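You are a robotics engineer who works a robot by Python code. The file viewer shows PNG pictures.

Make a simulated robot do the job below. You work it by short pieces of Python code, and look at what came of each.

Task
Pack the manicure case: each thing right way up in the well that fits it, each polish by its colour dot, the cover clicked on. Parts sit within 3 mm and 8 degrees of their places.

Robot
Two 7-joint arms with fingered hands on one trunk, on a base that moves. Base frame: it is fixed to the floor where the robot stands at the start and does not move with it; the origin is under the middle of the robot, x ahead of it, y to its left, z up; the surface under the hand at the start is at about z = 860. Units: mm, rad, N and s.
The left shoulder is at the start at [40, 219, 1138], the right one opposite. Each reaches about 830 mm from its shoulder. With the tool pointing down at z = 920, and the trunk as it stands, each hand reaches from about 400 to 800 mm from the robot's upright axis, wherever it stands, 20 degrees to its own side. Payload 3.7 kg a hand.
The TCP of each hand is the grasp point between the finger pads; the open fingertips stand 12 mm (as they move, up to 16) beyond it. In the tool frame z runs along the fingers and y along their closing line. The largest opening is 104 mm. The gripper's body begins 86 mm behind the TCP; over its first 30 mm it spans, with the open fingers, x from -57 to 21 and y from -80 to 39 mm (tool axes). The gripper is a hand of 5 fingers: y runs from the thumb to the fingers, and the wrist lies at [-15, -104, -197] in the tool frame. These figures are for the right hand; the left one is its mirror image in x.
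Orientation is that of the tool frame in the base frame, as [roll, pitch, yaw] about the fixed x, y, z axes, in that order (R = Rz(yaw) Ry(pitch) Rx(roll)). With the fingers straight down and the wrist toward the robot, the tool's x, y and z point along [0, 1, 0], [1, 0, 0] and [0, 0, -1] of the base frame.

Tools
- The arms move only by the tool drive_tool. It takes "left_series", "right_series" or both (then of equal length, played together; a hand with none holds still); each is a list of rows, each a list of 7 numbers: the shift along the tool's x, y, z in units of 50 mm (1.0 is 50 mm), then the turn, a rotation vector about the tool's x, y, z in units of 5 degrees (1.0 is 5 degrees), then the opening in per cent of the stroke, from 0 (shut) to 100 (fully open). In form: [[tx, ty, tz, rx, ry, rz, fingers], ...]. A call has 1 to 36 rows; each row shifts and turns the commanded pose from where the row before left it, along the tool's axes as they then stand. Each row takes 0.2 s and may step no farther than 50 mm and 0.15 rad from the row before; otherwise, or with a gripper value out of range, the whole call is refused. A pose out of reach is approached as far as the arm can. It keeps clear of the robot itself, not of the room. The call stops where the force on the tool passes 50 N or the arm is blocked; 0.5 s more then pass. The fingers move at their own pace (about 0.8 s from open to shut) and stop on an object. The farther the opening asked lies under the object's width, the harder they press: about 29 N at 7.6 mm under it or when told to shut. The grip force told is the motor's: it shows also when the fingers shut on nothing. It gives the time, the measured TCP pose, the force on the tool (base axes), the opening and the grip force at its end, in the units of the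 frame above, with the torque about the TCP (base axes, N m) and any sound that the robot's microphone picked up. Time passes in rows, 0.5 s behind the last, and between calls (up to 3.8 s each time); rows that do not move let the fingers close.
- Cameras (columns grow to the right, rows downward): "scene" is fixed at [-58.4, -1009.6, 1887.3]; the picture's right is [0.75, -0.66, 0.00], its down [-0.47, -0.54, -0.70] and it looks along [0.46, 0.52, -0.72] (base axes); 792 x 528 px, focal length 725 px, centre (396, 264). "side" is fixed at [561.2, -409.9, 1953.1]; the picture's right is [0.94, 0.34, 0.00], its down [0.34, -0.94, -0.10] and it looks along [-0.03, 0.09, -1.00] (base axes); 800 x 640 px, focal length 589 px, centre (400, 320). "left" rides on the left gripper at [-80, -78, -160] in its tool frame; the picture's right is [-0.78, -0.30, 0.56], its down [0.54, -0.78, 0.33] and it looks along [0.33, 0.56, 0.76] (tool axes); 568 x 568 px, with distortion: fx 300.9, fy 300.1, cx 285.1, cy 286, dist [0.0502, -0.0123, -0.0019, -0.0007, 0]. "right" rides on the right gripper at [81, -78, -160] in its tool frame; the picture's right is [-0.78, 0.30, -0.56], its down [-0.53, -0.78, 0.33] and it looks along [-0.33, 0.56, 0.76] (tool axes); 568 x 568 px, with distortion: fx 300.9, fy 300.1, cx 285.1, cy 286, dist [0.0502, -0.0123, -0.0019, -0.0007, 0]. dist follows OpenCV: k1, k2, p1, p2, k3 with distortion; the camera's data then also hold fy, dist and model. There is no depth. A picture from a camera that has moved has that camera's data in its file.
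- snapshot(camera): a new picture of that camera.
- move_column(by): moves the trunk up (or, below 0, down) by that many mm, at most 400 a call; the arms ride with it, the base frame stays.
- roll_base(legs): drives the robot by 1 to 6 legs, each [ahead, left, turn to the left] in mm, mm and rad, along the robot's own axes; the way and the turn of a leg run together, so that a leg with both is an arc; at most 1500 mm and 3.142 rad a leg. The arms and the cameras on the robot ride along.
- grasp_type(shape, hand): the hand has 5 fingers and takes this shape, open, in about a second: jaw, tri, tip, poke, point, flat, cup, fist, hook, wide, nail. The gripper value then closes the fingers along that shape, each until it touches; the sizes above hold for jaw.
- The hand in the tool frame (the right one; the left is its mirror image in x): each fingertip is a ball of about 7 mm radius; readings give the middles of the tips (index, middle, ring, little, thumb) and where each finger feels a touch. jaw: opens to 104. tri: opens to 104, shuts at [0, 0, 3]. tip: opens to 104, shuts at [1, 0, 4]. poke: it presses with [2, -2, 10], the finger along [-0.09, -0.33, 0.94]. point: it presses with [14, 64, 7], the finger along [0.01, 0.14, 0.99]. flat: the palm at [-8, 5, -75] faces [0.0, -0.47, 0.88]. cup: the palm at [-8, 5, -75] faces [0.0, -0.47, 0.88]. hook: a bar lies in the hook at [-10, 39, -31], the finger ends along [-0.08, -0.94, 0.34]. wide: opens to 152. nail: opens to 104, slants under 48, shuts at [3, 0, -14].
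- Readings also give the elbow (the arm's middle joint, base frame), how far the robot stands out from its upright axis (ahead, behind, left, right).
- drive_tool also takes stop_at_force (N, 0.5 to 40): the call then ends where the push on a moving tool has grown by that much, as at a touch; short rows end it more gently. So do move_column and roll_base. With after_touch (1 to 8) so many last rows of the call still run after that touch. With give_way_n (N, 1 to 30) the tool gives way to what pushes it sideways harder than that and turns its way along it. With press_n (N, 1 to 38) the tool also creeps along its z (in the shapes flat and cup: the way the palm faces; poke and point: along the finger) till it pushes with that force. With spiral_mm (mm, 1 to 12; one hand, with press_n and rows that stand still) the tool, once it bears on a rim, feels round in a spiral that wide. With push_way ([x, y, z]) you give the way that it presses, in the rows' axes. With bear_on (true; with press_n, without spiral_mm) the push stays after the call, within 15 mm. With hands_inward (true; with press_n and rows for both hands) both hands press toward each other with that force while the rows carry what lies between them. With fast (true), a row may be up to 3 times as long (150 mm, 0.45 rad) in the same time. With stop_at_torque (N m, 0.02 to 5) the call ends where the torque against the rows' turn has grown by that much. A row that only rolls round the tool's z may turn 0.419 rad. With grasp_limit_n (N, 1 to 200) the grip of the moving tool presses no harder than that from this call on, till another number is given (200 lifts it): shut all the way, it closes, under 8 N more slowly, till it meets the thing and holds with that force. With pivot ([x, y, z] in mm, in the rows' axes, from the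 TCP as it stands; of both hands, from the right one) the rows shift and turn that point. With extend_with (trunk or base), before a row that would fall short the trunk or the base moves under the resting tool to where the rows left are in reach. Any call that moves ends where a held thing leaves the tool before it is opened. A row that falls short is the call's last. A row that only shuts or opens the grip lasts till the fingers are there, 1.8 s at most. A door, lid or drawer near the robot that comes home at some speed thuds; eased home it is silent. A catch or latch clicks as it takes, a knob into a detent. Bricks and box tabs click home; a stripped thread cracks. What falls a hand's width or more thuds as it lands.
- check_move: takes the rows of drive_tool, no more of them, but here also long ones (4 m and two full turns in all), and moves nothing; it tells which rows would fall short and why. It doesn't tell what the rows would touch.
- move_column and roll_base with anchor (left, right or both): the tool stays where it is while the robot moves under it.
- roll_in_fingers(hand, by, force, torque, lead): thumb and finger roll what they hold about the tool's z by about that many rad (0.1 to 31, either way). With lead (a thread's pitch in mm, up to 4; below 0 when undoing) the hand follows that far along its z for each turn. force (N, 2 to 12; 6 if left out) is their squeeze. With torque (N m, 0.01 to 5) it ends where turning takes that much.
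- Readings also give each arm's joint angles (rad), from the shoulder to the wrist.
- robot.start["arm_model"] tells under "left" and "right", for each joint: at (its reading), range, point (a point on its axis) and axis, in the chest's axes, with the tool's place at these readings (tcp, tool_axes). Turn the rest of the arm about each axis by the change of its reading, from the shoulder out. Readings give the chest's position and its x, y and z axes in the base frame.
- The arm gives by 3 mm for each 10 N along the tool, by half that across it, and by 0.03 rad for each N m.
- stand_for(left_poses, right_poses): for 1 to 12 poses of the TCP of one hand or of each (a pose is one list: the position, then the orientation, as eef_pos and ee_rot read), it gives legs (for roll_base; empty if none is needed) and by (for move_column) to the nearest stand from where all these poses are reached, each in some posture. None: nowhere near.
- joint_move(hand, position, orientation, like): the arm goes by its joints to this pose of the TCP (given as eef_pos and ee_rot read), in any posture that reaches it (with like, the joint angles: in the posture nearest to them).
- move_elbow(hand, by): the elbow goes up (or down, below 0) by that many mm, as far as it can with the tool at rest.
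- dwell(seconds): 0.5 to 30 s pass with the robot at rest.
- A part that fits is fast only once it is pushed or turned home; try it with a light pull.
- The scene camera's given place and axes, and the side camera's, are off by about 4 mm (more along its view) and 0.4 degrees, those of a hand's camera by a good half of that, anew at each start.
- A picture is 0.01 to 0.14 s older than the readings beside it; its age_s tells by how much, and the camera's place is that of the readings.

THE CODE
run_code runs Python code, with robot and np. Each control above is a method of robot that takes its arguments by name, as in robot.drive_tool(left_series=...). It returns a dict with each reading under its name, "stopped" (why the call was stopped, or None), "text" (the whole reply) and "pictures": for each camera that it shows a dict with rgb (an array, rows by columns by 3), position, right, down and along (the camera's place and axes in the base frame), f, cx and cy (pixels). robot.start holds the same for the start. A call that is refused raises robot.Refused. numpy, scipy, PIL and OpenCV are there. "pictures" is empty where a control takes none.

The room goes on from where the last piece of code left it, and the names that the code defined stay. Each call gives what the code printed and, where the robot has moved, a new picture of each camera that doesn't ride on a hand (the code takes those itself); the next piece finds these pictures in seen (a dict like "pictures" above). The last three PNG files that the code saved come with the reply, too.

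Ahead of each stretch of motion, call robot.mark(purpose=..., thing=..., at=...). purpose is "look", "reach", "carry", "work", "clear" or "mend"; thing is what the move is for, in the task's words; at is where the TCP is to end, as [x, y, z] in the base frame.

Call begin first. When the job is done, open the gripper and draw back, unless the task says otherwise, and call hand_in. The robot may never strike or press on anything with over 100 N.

Request:
begin()

```text
The code runs in /workdir/runs/start0.
clock: 0.0
left_eef_pos: [427.1, 6.7, 1122.4]
left_ee_rot: [-3.14, 0.001, 1.571]
left_wrist_force: [0.8, 1.2, 0.5]
left_moment: [-0.04, -0.05, -0.05]
left_opening: 103.5
left_gripper_force: 0.1
left_shape: jaw
left_fingertips: [[-6.2, 57.9, 2.9], [11.9, 59.0, 3.8], [27.7, 60.4, 0.5], [43.1, 56.9, -19.4], [-0.7, -58.4, 2.2]]
left_joint angles: [1.963, 0.356, -1.37, 1.901, 1.381, -1.751, 1.506]
left_elbow: [318.4, 312.8, 1256.2]
right_eef_pos: [297.5, -371.0, 1139.5]
right_ee_rot: [3.141, -0.001, 1.571]
right_wrist_force: [-0.2, 0.6, -0.4]
right_moment: [0.03, 0.0, 0.01]
right_opening: 103.6
right_gripper_force: 0.1
right_shape: jaw
right_fingertips: [[6.5, 57.7, 2.9], [-11.0, 59.3, 4.2], [-28.0, 59.0, -0.8], [-43.5, 57.8, -18.7], [0.0, -58.5, 1.8]]
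right_joint angles: [1.145, 1.782, -0.351, 2.248, 1.812, -1.576, 0.59]
right_elbow: [-4.1, -529.4, 1177.7]
trunk travel left (down, up): [-375.0, 96.0]
robot x, y, heading: [2.6, 1.6, 0.002]
stands out: [502.0, 360.0, 371.0, 605.0]
chest position: [0.4, -2.8, 1137.3]
chest axes: [[1.0, 0.0, -0.0008], [0.0, 1.0, 0.0017], [0.0008, -0.0017, 1.0]]
at 0 s; pictures: scene, side
```

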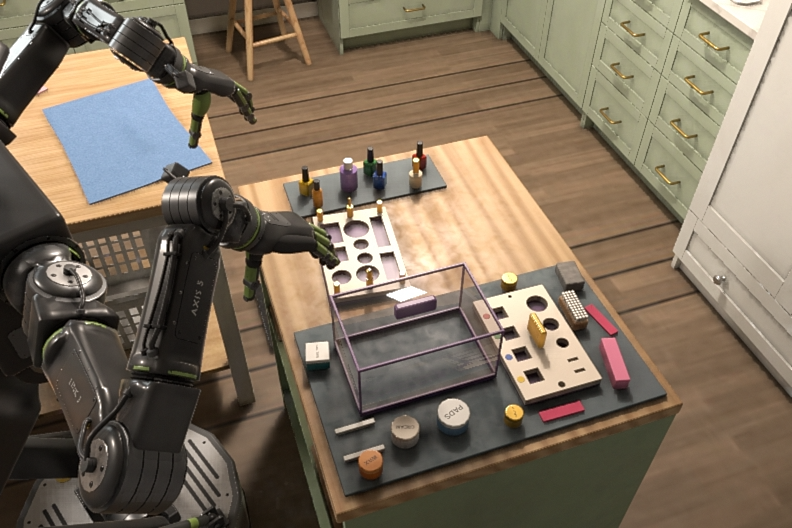

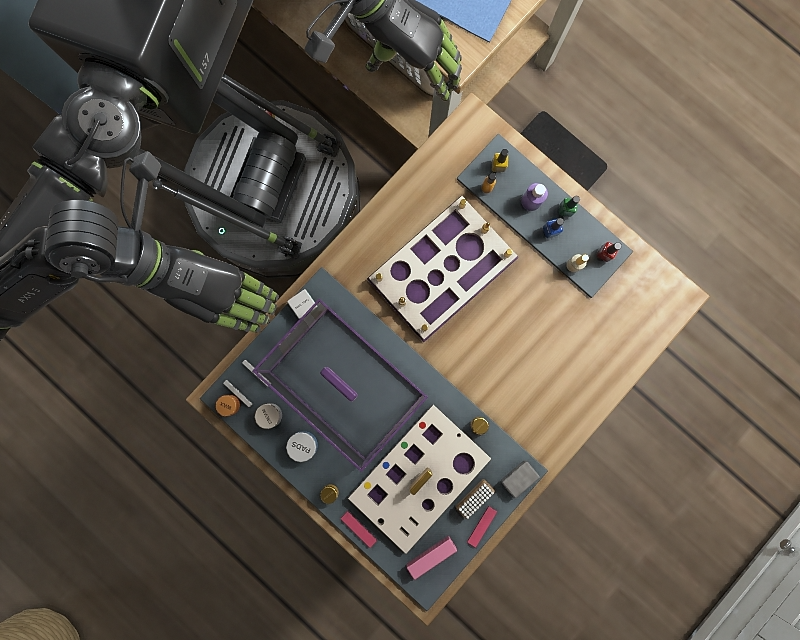

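```python
import numpy as np, cv2
from PIL import Image
print(robot.start.keys())
print(robot.start['text'] if 'text' in robot.start else '')
for k,v in robot.start['pictures'].items():
    print(k,{a:(b if a!='rgb' else b.shape) for a,b in v.items()})
print(robot.start['arm_model'])
def crop(p,x0,y0,x1,y1,s,name):
    im=p['rgb'] if isinstance(p,dict) else p
    c=cv2.resize(np.ascontiguousarray(im[y0:y1,x0:x1]),None,fx=s,fy=s,interpolation=cv2.INTER_CUBIC)
    Image.fromarray(c).save(name)
P=robot.start['pictures']
crop(P['side'],340,120,660,360,4,'a.png')
crop(P['side'],190,270,560,620,3.5,'b.png')
crop(P['scene'],270,120,690,510,3,'c.png')
```

```text
dict_keys(['stopped', 'text', 'clock', 'left_eef_pos', 'left_ee_rot', 'left_wrist_force', 'left_moment', 'left_opening', 'left_gripper_force', 'left_shape', 'left_fingertips', 'left_joint angles', 'left_elbow', 'right_eef_pos', 'right_ee_rot', 'right_wrist_force', 'right_moment', 'right_opening', 'right_gripper_force', 'right_shape', 'right_fingertips', 'right_joint angles', 'right_elbow', 'trunk travel left (down, up)', 'robot x, y, heading', 'stands out', 'chest position', 'chest axes', 'pictures', 'arm_model'])
clock: 0.0
left_eef_pos: [427.1, 6.7, 1122.4]
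left_ee_rot: [-3.14, 0.001, 1.571]
left_wrist_force: [0.8, 1.2, 0.5]
left_moment: [-0.04, -0.05, -0.05]
left_opening: 103.5
left_gripper_force: 0.1
left_shape: jaw
left_fingertips: [[-6.2, 57.9, 2.9], [11.9, 59.0, 3.8], [27.7, 60.4, 0.5], [43.1, 56.9, -19.4], [-0.7, -58.4, 2.2]]
left_joint angles: [1.963, 0.356, -1.37, 1.901, 1.381, -1.751, 1.506]
left_elbow: [318.4, 312.8, 1256.2]
right_eef_pos: [297.5, -371.0, 1139.5]
right_ee_rot: [3.141, -0.001, 1.571]
right_wrist_force: [-0.2, 0.6, -0.4]
right_moment: [0.03, 0.0, 0.01]
right_opening: 103.6
right_gripper_force: 0.1
right_shape: jaw
right_fingertips: [[6.5, 57.7, 2.9], [-11.0, 59.3, 4.2], [-28.0, 59.0, -0.8], [-43.5, 57.8, -18.7], [0.0, -58.5, 1.8]]
right_joint angles: [1.145, 1.782, -0.351, 2.248, 1.812, -1.576, 0.59]
right_elbow: [-4.1, -529.4, 1177.7]
trunk travel left (down, up): [-375.0, 96.0]
robot x, y, heading: [2.6, 1.6, 0.002]
stands out: [502.0, 360.0, 371.0, 605.0]
chest position: [0.4, -2.8, 1137.3]
chest axes: [[1.0, 0.0, -0.0008], [0.0, 1.0, 0.0017], [0.0008, -0.0017, 1.0]]
scene {'position': array([  -58.4, -1009.6,  1887.3]), 'right': array([ 0.751 , -0.6603,  0.    ]), 'down': array([-0.4738, -0.5389, -0.6965]), 'along': array([ 0.4599,  0.5231, -0.7176]), 'f': 725.3, 'cx': 396.0, 'cy': 264.0, 'age_s': 0.123, 'rgb': (528, 792, 3)}
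right {'position': array([ 219.6, -291.4, 1299.6]), 'right': array([ 0.2953, -0.7767,  0.5564]), 'down': array([-0.7777, -0.5337, -0.3324]), 'along': array([ 0.5551, -0.3346, -0.7616]), 'f': 300.9, 'cx': 285.1, 'cy': 286.0, 'fy': 300.1, 'dist': array([ 0.0502, -0.0123, -0.0019, -0.0007,  0.    ]), 'model': 'radial', 'age_s': 0.106, 'rgb': (568, 568, 3)}
left {'position': array([ 348.3,  -72.6, 1280.7]), 'right': array([-0.2966, -0.7751, -0.5579]), 'down': array([-0.7774,  0.5353, -0.3304]), 'along': array([ 0.5548,  0.3356, -0.7613]), 'f': 300.9, 'cx': 285.1, 'cy': 286.0, 'fy': 300.1, 'dist': array([ 0.0502, -0.0123, -0.0019, -0.0007,  0.    ]), 'model': 'radial', 'age_s': 0.119, 'rgb': (568, 568, 3)}
side {'position': array([ 561.2, -409.9, 1953.1]), 'right': array([0.941 , 0.3383, 0.    ]), 'down': array([ 0.3367, -0.9366, -0.0967]), 'along': array([-0.0327,  0.091 , -0.9953]), 'f': 588.8, 'cx': 400.0, 'cy': 320.0, 'age_s': 0.091, 'rgb': (640, 800, 3)}
{'left': {'at': [1.96437, 0.35552, -1.36939, 1.90119, 1.38108, -1.74987, 1.50674], 'range': [[-1.15192, 2.96706], [-0.40143, 2.56563], [-2.56563, 2.56563], [0.03491, 2.51327], [-2.86234, 2.86234], [-2.00713, 2.00713], [-3.00197, 3.00197]], 'point': [[39.1, 152.5, 0.4], [39.1, 221.1, 0.2], [121.5, 254.2, 34.5], [318.5, 313.3, 120.6], [331.2, 221.9, 146.7], [320.1, 26.5, 183.2], [353.2, 26.4, 139.3]], 'axis': [[0.0, -1.0, 0.0017], [-0.3842, 0.0016, 0.9233], [-0.8656, -0.3486, -0.3596], [0.4407, -0.189, -0.8776], [0.0557, 0.9815, -0.1834], [-0.7968, -0.067, -0.6006], [-0.602, 0.0018, 0.7985]], 'slides': [False, False, False, False, False, False, False], 'tcp': [424.6, 11.0, -14.0], 'tool_axes': [[-0.0013, 1.0, -0.0033], [1.0, 0.0013, 0.0003], [0.0003, -0.0033, -1.0]]}, 'right': {'at': [1.14494, 1.78181, -0.35133, 2.24764, 1.81252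, -1.57586, 0.58992], 'range': [[-1.15192, 2.96706], [-0.40143, 2.56563], [-2.56563, 2.56563], [0.03491, 2.51327], [-2.86234, 2.86234], [-2.00713, 2.00713], [-3.00197, 3.00197]], 'point': [[39.1, -148.7, 0.9], [39.1, -217.2, 1.0], [21.0, -310.3, 9.4], [-7.5, -528.8, 43.2], [60.1, -492.7, 100.8], [191.6, -381.8, 201.0], [224.7, -381.9, 157.1]], 'axis': [[0.0, -1.0, 0.0017], [-0.4124, -0.0015, -0.911], [-0.1908, -0.9777, 0.088], [-0.6945, 0.1978, 0.6918], [0.6603, 0.5571, 0.5036], [0.4437, -0.8304, 0.3369], [0.6025, -0.0018, -0.7981]], 'slides': [False, False, False, False, False, False, False], 'tcp': [296.2, -367.2, 3.9], 'tool_axes': [[0.0002, 1.0, -0.0021], [1.0, -0.0002, 0.0009], [0.0009, -0.0021, -1.0]]}}
at 0 s; pictures: a.png, b.png, c.png
```

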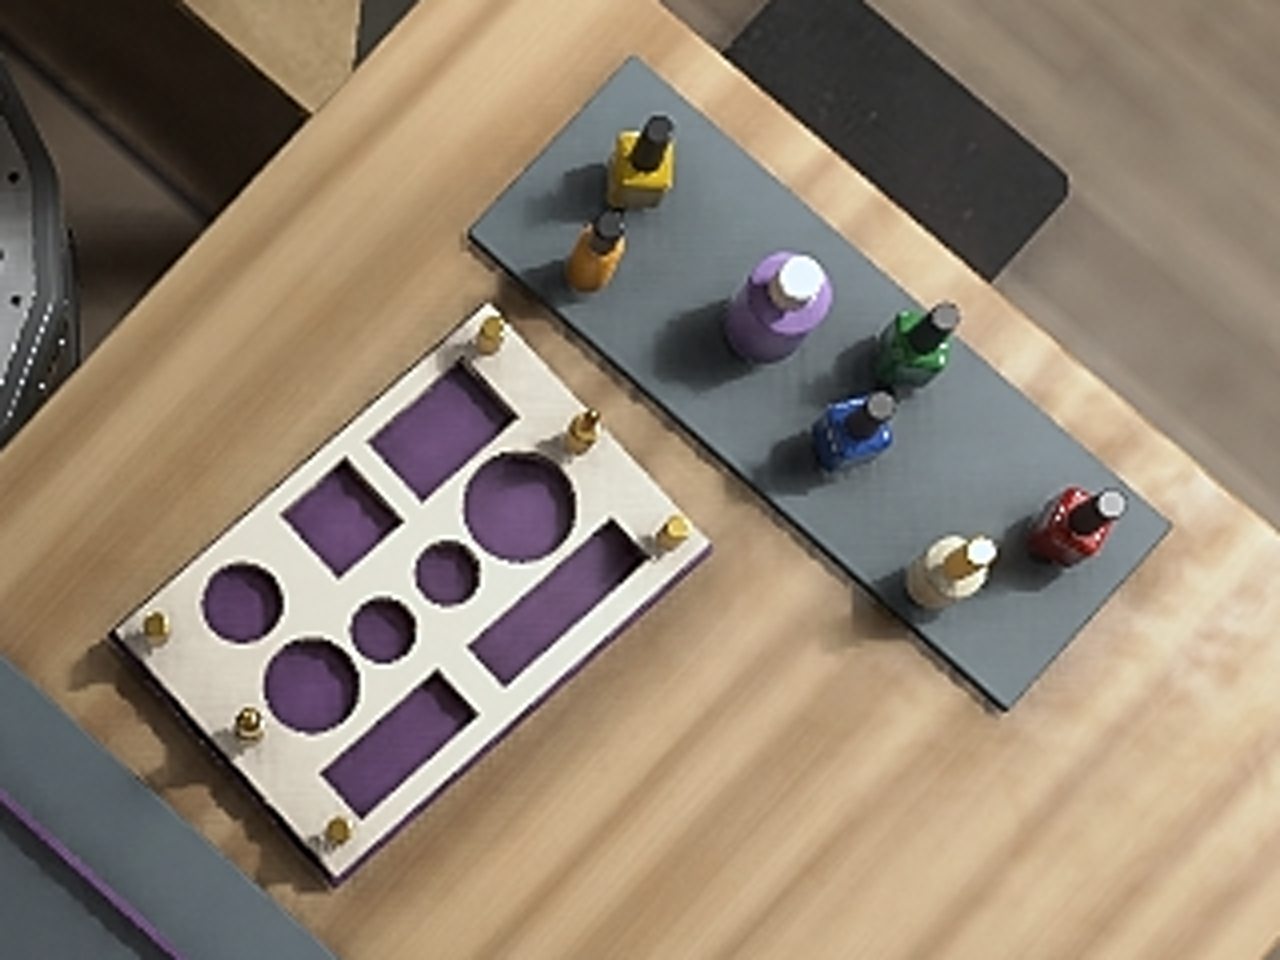

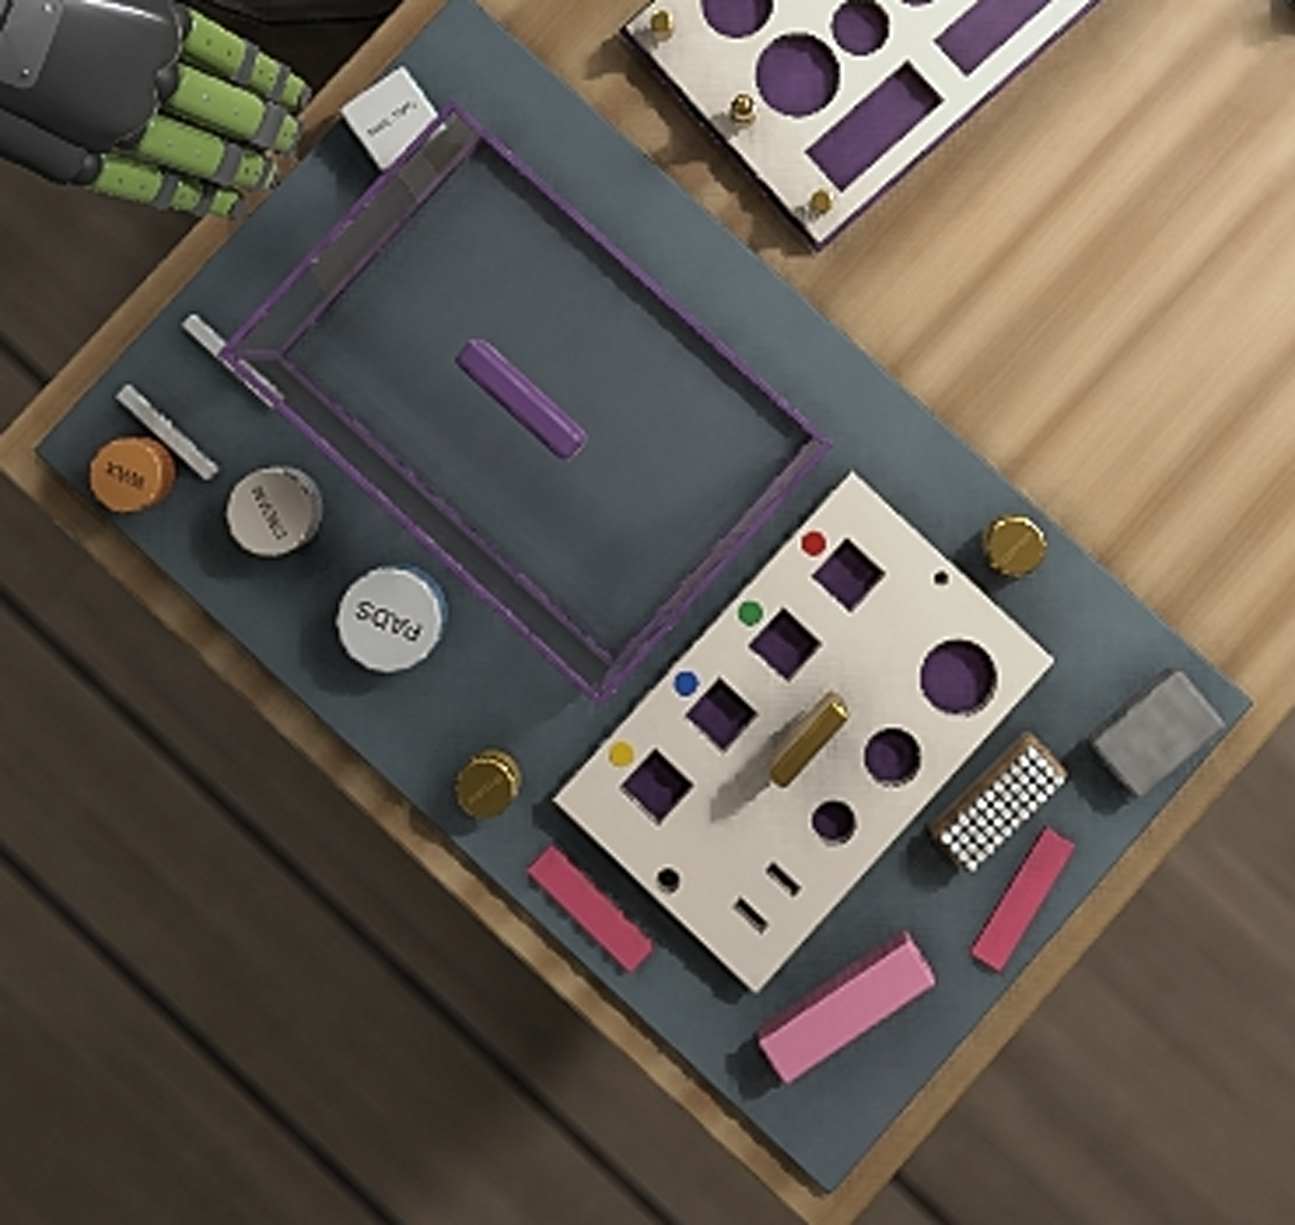

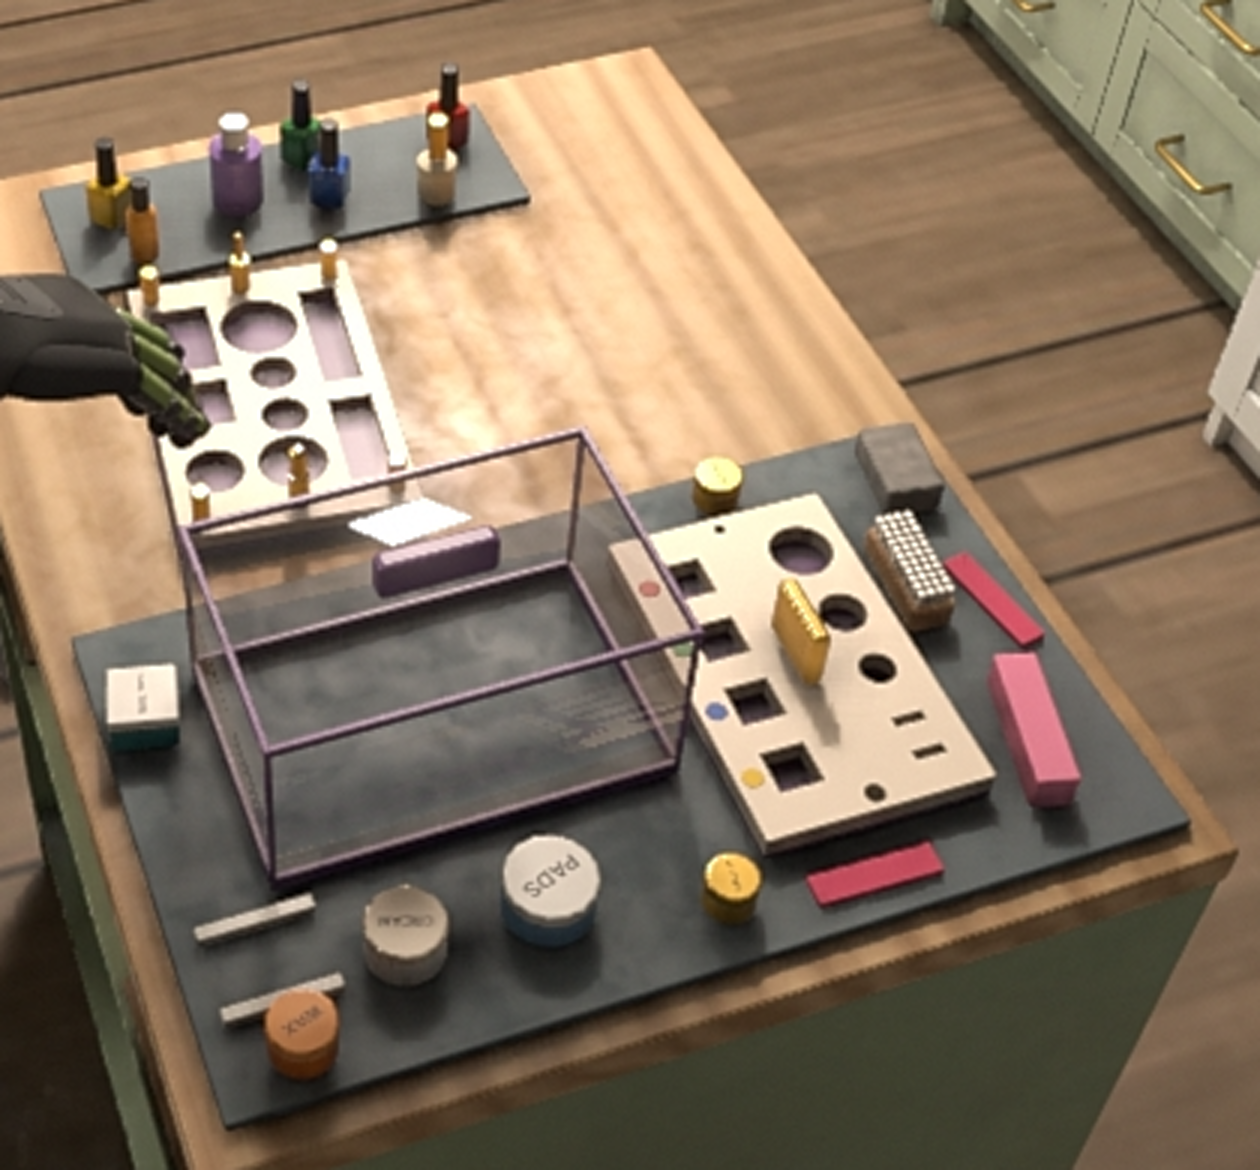

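```python
def avg(cam,n=6):
    ps=[robot.snapshot(camera=cam) for i in range(n)]
    ps=[p['pictures'][cam] if 'pictures' in p else p for p in ps]
    q=dict(ps[-1]); q['rgb']=np.clip(np.mean([p['rgb'].astype(float) for p in ps],0)+.5,0,255).astype(np.uint8)
    return q
r=robot.snapshot(camera='left'); print(r.keys()); print(r['text'])
L0=avg('left',3); R0=avg('right',3)
crop(L0,0,0,568,568,2,'a.png'); crop(R0,0,0,568,568,2,'b.png')
print(robot.snapshot(camera='left')['text'])
```

```text
dict_keys(['stopped', 'text', 'taken', 'pictures'])
taken
taken
at 0 s; pictures: a.png, b.png
```

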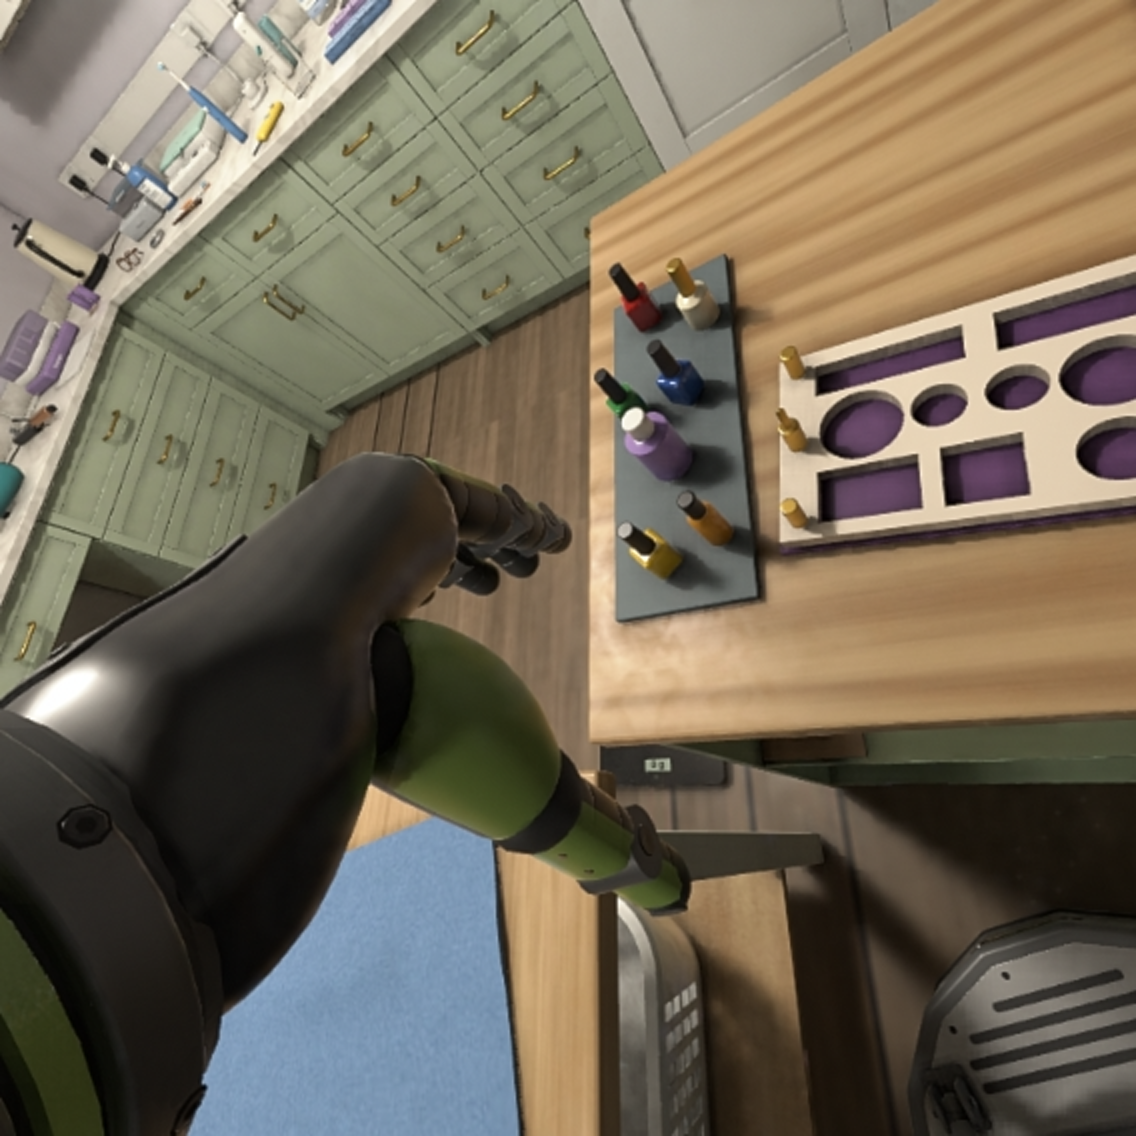

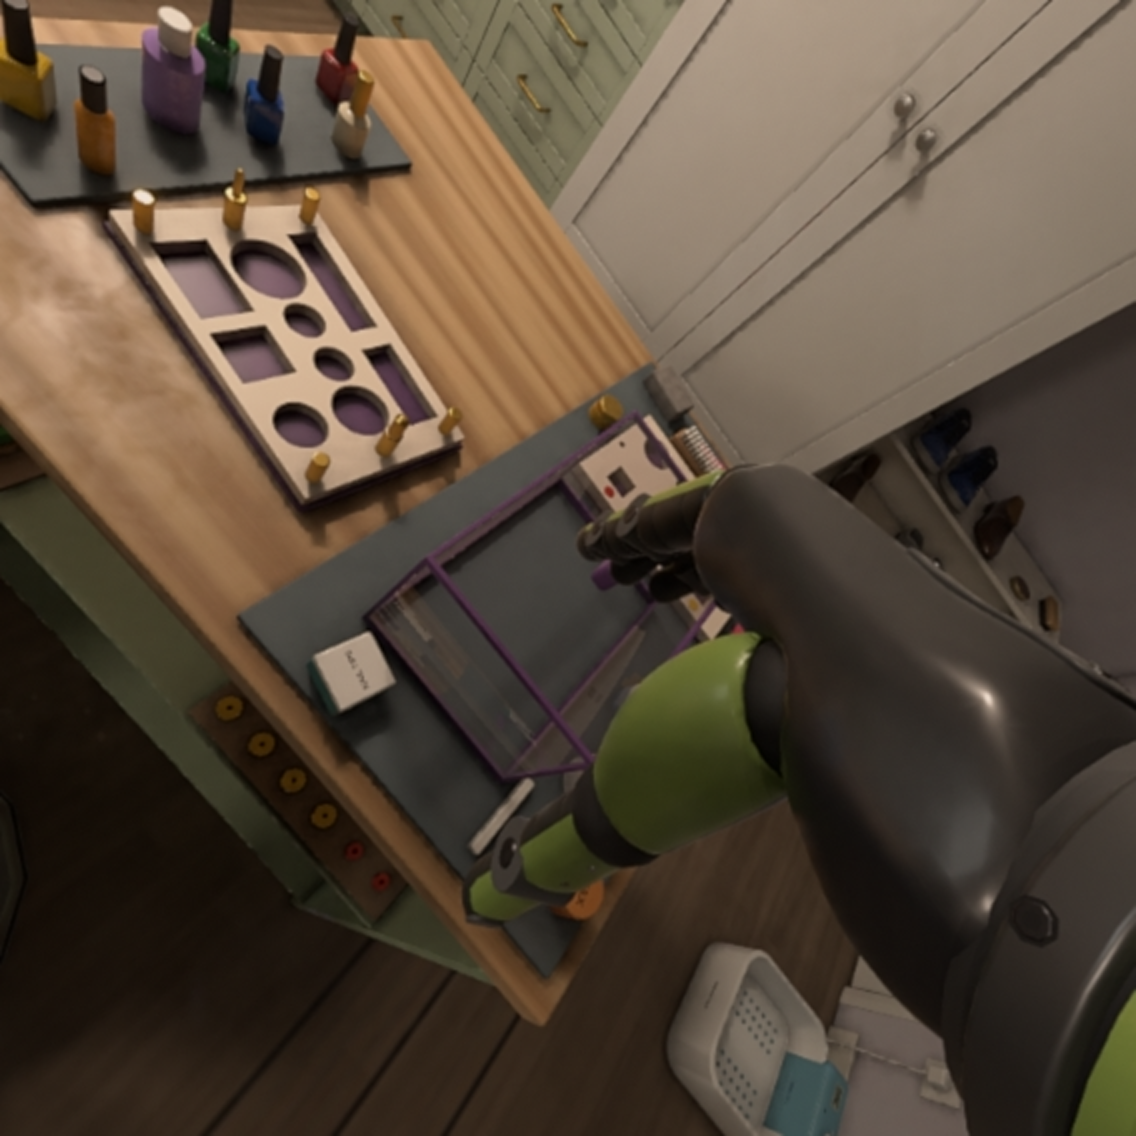

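```python
S0=avg('side',12); C0=avg('scene',12); L0=avg('left',8); R0=avg('right',8)
import pickle
pickle.dump((S0,C0,L0,R0),open('start.pkl','wb'))
def crop(p,x0,y0,x1,y1,s,name,grid=0,gain=1.0,pts=None):
    im=p['rgb'] if isinstance(p,dict) else p
    c=cv2.resize(np.ascontiguousarray(im[y0:y1,x0:x1]),None,fx=s,fy=s,interpolation=cv2.INTER_LANCZOS4)
    if gain!=1: c=np.clip(255*(c/255.)**(1/gain),0,255).astype(np.uint8)
    if grid:
        for x in range((x0//grid+1)*grid,x1,grid):
            X=int((x-x0+.5)*s); cv2.line(c,(X,0),(X,8),(255,255,0),1); cv2.putText(c,str(x),(X-12,20),0,.4,(255,255,0),1)
        for y in range((y0//grid+1)*grid,y1,grid):
            Y=int((y-y0+.5)*s); cv2.line(c,(0,Y),(8,Y),(255,255,0),1); cv2.putText(c,str(y),(10,Y+4),0,.4,(255,255,0),1)
    if pts is not None:
        for q in pts:
            cv2.drawMarker(c,(int((q[0]-x0+.5)*s),int((q[1]-y0+.5)*s)),(255,0,0),cv2.MARKER_CROSS,9,1)
    if name: Image.fromarray(c).save(name)
    return c
crop(C0,320,385,480,495,8,'a.png',10,1.2)
crop(C0,480,250,650,440,6,'b.png',10,1.2)
crop(S0,330,400,550,600,6,'c.png',10,1.2)
```

```text
at 0 s; pictures: a.png, b.png, c.png
```

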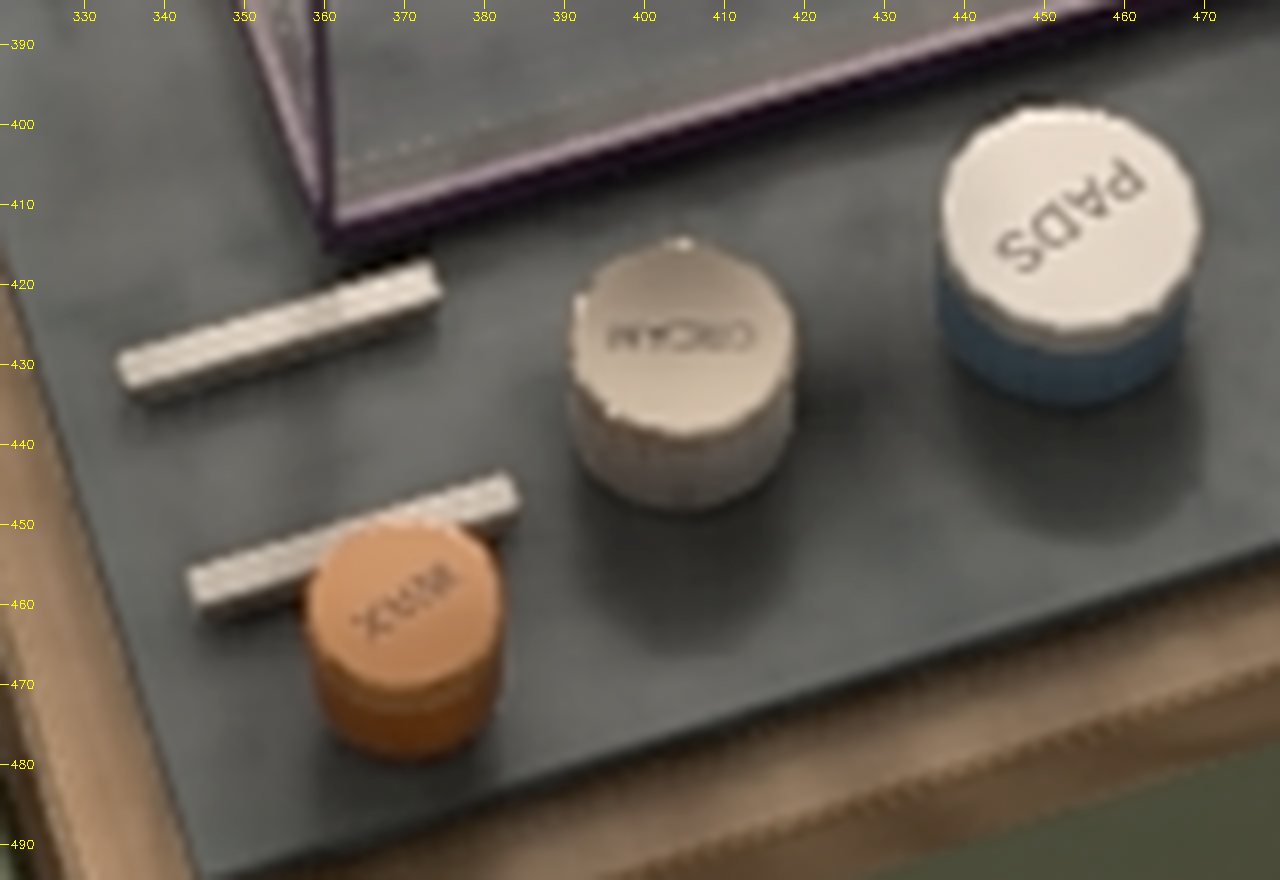

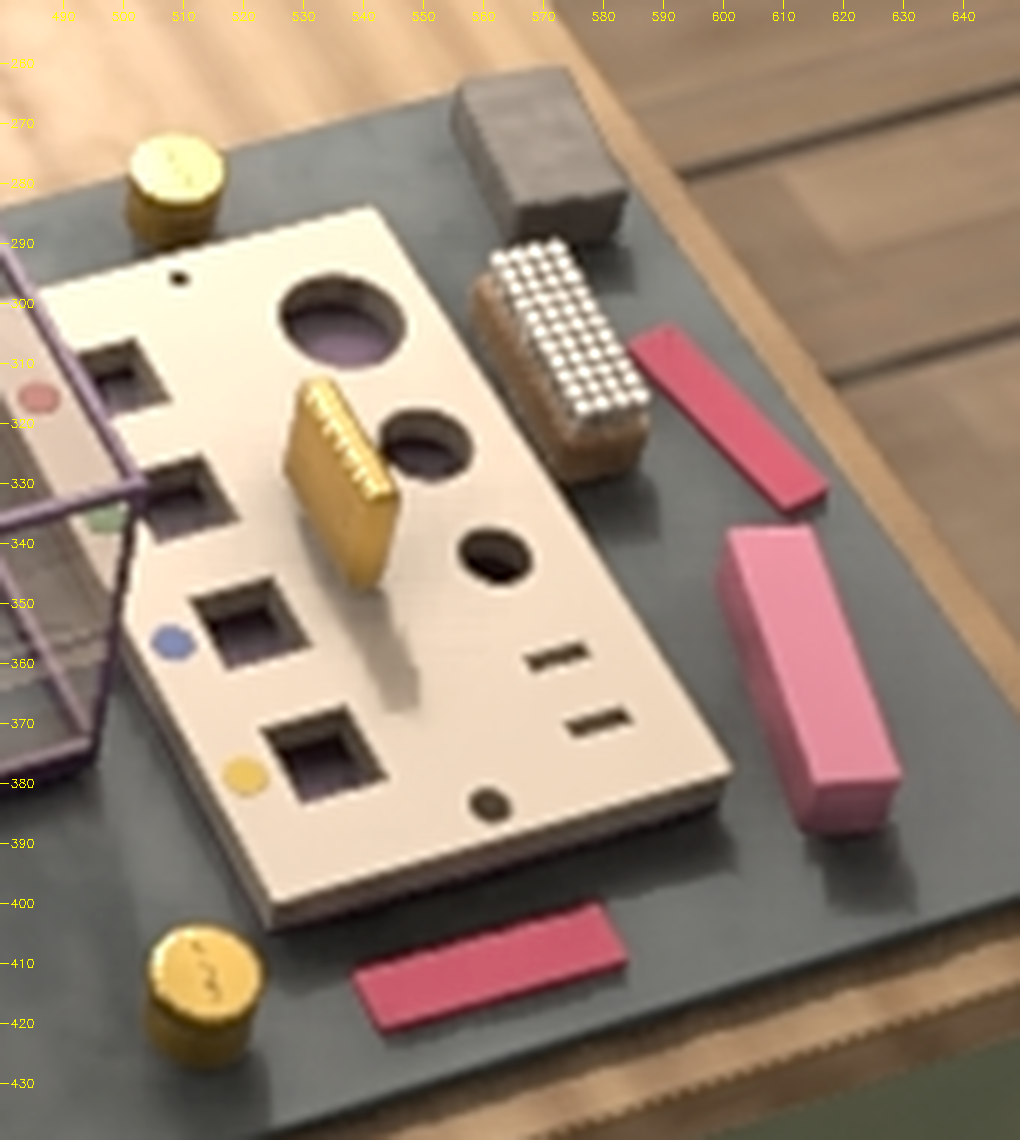

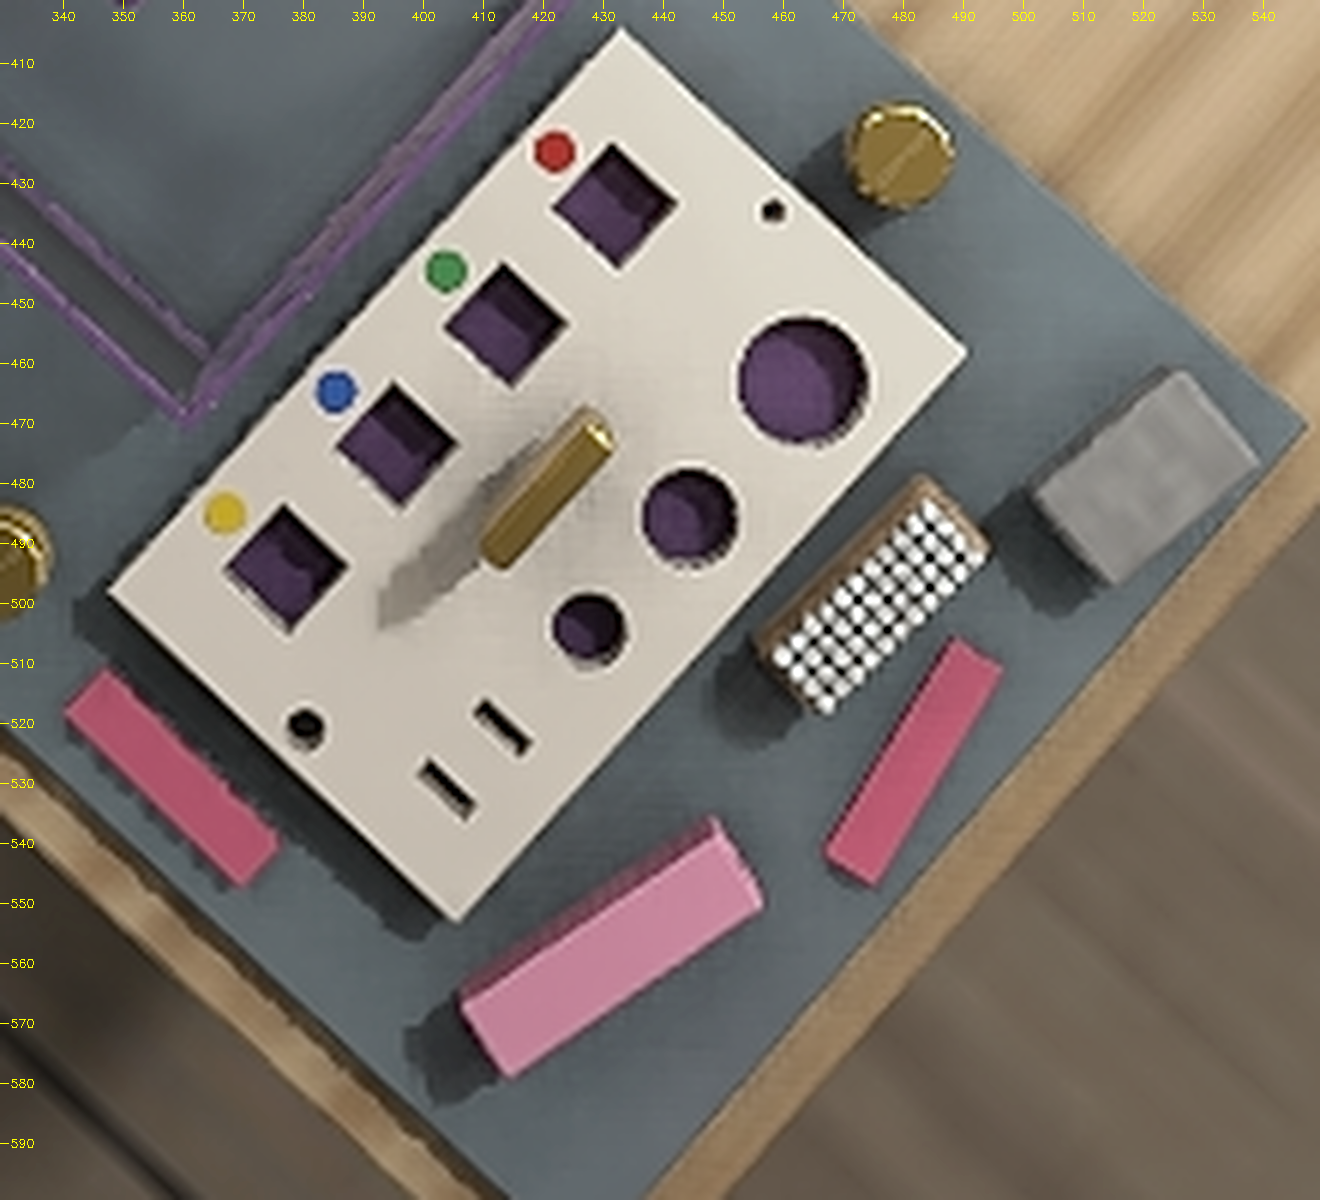

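```python
import time
from scipy.spatial.transform import Rotation as Rot
from scipy.optimize import least_squares
def camR(p): 
    M=np.array([p['right'],p['down'],p['along']],float); U,_,Vt=np.linalg.svd(M); return U@Vt
def proj(p,X):
    X=np.asarray(X,float); sh=X.shape[:-1]; X=X.reshape(-1,3)
    c=(X-p['position'])@camR(p).T
    x=c[:,0]/c[:,2]; y=c[:,1]/c[:,2]
    if 'dist' in p:
        k1,k2,p1,p2,k3=p['dist']; r2=x*x+y*y; d=1+k1*r2+k2*r2*r2
        x,y=x*d+2*p1*x*y+p2*(r2+2*x*x), y*d+p1*(r2+2*y*y)+2*p2*x*y
    o=p.get('off',-0.5 if 'dist' not in p else 0.0)
    return np.stack([p['f']*x+p['cx']+o,p.get('fy',p['f'])*y+p['cy']+o],-1).reshape(sh+(2,))
def ray(p,uv):
    uv=np.asarray(uv,float); o=p.get('off',-0.5 if 'dist' not in p else 0.0)
    xd=(uv[...,0]-p['cx']-o)/p['f']; yd=(uv[...,1]-p['cy']-o)/p.get('fy',p['f']); x,y=xd.copy(),yd.copy()
    if 'dist' in p:
        k1,k2,p1,p2,k3=p['dist']
        for i in range(12):
            r2=x*x+y*y; d=1+k1*r2+k2*r2*r2
            x,y=(xd-2*p1*x*y-p2*(r2+2*x*x))/d,(yd-p1*(r2+2*y*y)-2*p2*x*y)/d
    d=np.stack([x,y,np.ones_like(x)],-1)@camR(p); return d/np.linalg.norm(d,axis=-1,keepdims=True)
def onz(p,uv,z):
    d=ray(p,uv); t=(z-p['position'][2])/d[...,2]; return p['position']+d*np.asarray(t)[...,None]
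def tri(obs):
    A=np.zeros((3,3)); b=np.zeros(3)
    for p,uv in obs:
        d=ray(p,uv); M=np.eye(3)-np.outer(d,d); A+=M; b+=M@p['position']
    X=np.linalg.solve(A,b); return X,[np.round(proj(p,X)-uv,1) for p,uv in obs]
np.set_printoptions(precision=2,suppress=True,linewidth=160)
def ortho(p,x0,x1,y0,y1,z,s,name=None,grid=50,gain=1.0):
    # picture: up = +x, left = +y
    xs=x1-(np.arange(int((x1-x0)*s))+.5)/s; ys=y1-(np.arange(int((y1-y0)*s))+.5)/s
    X=np.stack(np.broadcast_arrays(xs[:,None],ys[None,:],z+0*xs[:,None]),-1)
    uv=proj(p,X).astype(np.float32)
    c=cv2.remap(p['rgb'],uv[...,0],uv[...,1],cv2.INTER_CUBIC)
    if gain!=1: c=np.clip(255*(c/255.)**(1/gain),0,255).astype(np.uint8)
    if grid:
        for x in np.arange(np.ceil(x0/grid)*grid,x1,grid):
            Y=int((x1-x)*s); cv2.line(c,(0,Y),(10,Y),(255,255,0),1); cv2.putText(c,'%d'%x,(12,Y+4),0,.4,(255,255,0),1)
        for y in np.arange(np.ceil(y0/grid)*grid,y1,grid):
            Xx=int((y1-y)*s); cv2.line(c,(Xx,0),(Xx,10),(255,255,0),1); cv2.putText(c,'%d'%y,(Xx-15,22),0,.4,(255,255,0),1)
    if name: Image.fromarray(c).save(name)
    return c
ortho(S0,-300,1200,-1000,500,862,0.8,'a.png',100)
print(tri([(S0,(366.8,485)),(C0,(520.3,378.8))]))
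print(tri([(S0,(385.4,464.8)),(C0,(508.3,356.6))]))
print(tri([(S0,(547,470.5)),(C0,(575,262))]))
print(tri([(S0,(405.5,553)),(C0,(601.5,377.7))]))
```

```text
(array([ 571.62, -612.24,  871.29]), [array([0.1, 0.1]), array([-0.2,  0. ])])
(array([ 590.88, -567.35,  871.43]), [array([0. , 0.1]), array([-0.1,  0. ])])
(array([ 878.07, -482.79,  846.46]), [array([1. , 2.1]), array([-2.1,  0.2])])
(array([ 677.4 , -700.77,  869.64]), [array([0.1, 0.4]), array([-0.4,  0. ])])
at 0 s; pictures: a.png
```

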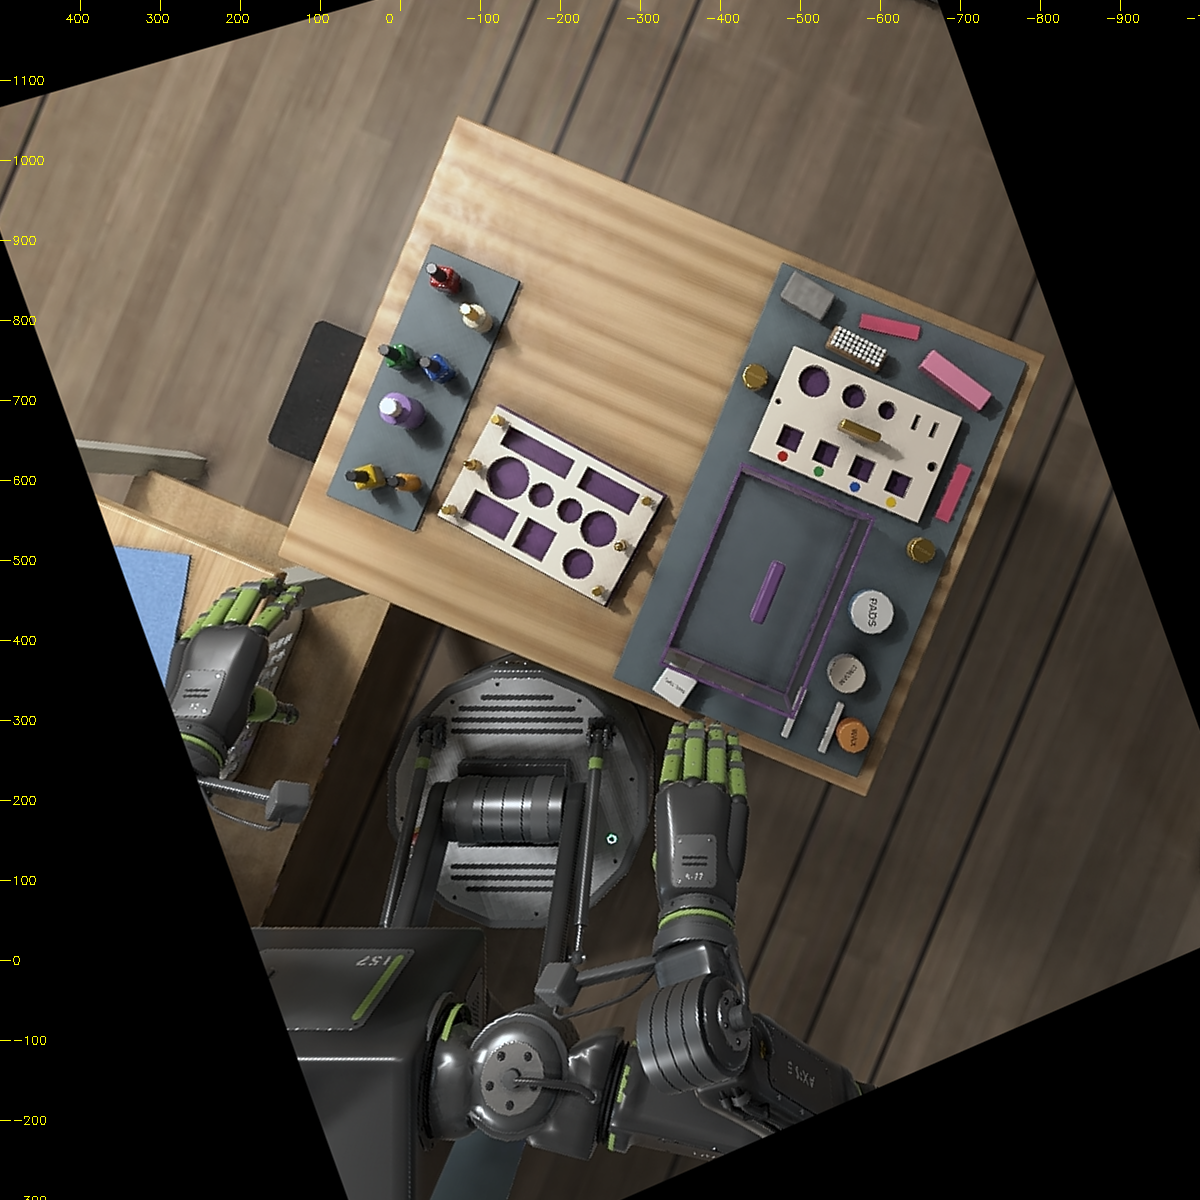

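```python
crop(S0,360,185,530,350,7,'a.png',10)
crop(C0,300,190,430,305,9,'b.png',10)
crop(R0,40,70,250,270,6,'c.png',10,1.2)
```

```text
at 0 s; pictures: a.png, b.png, c.png
```

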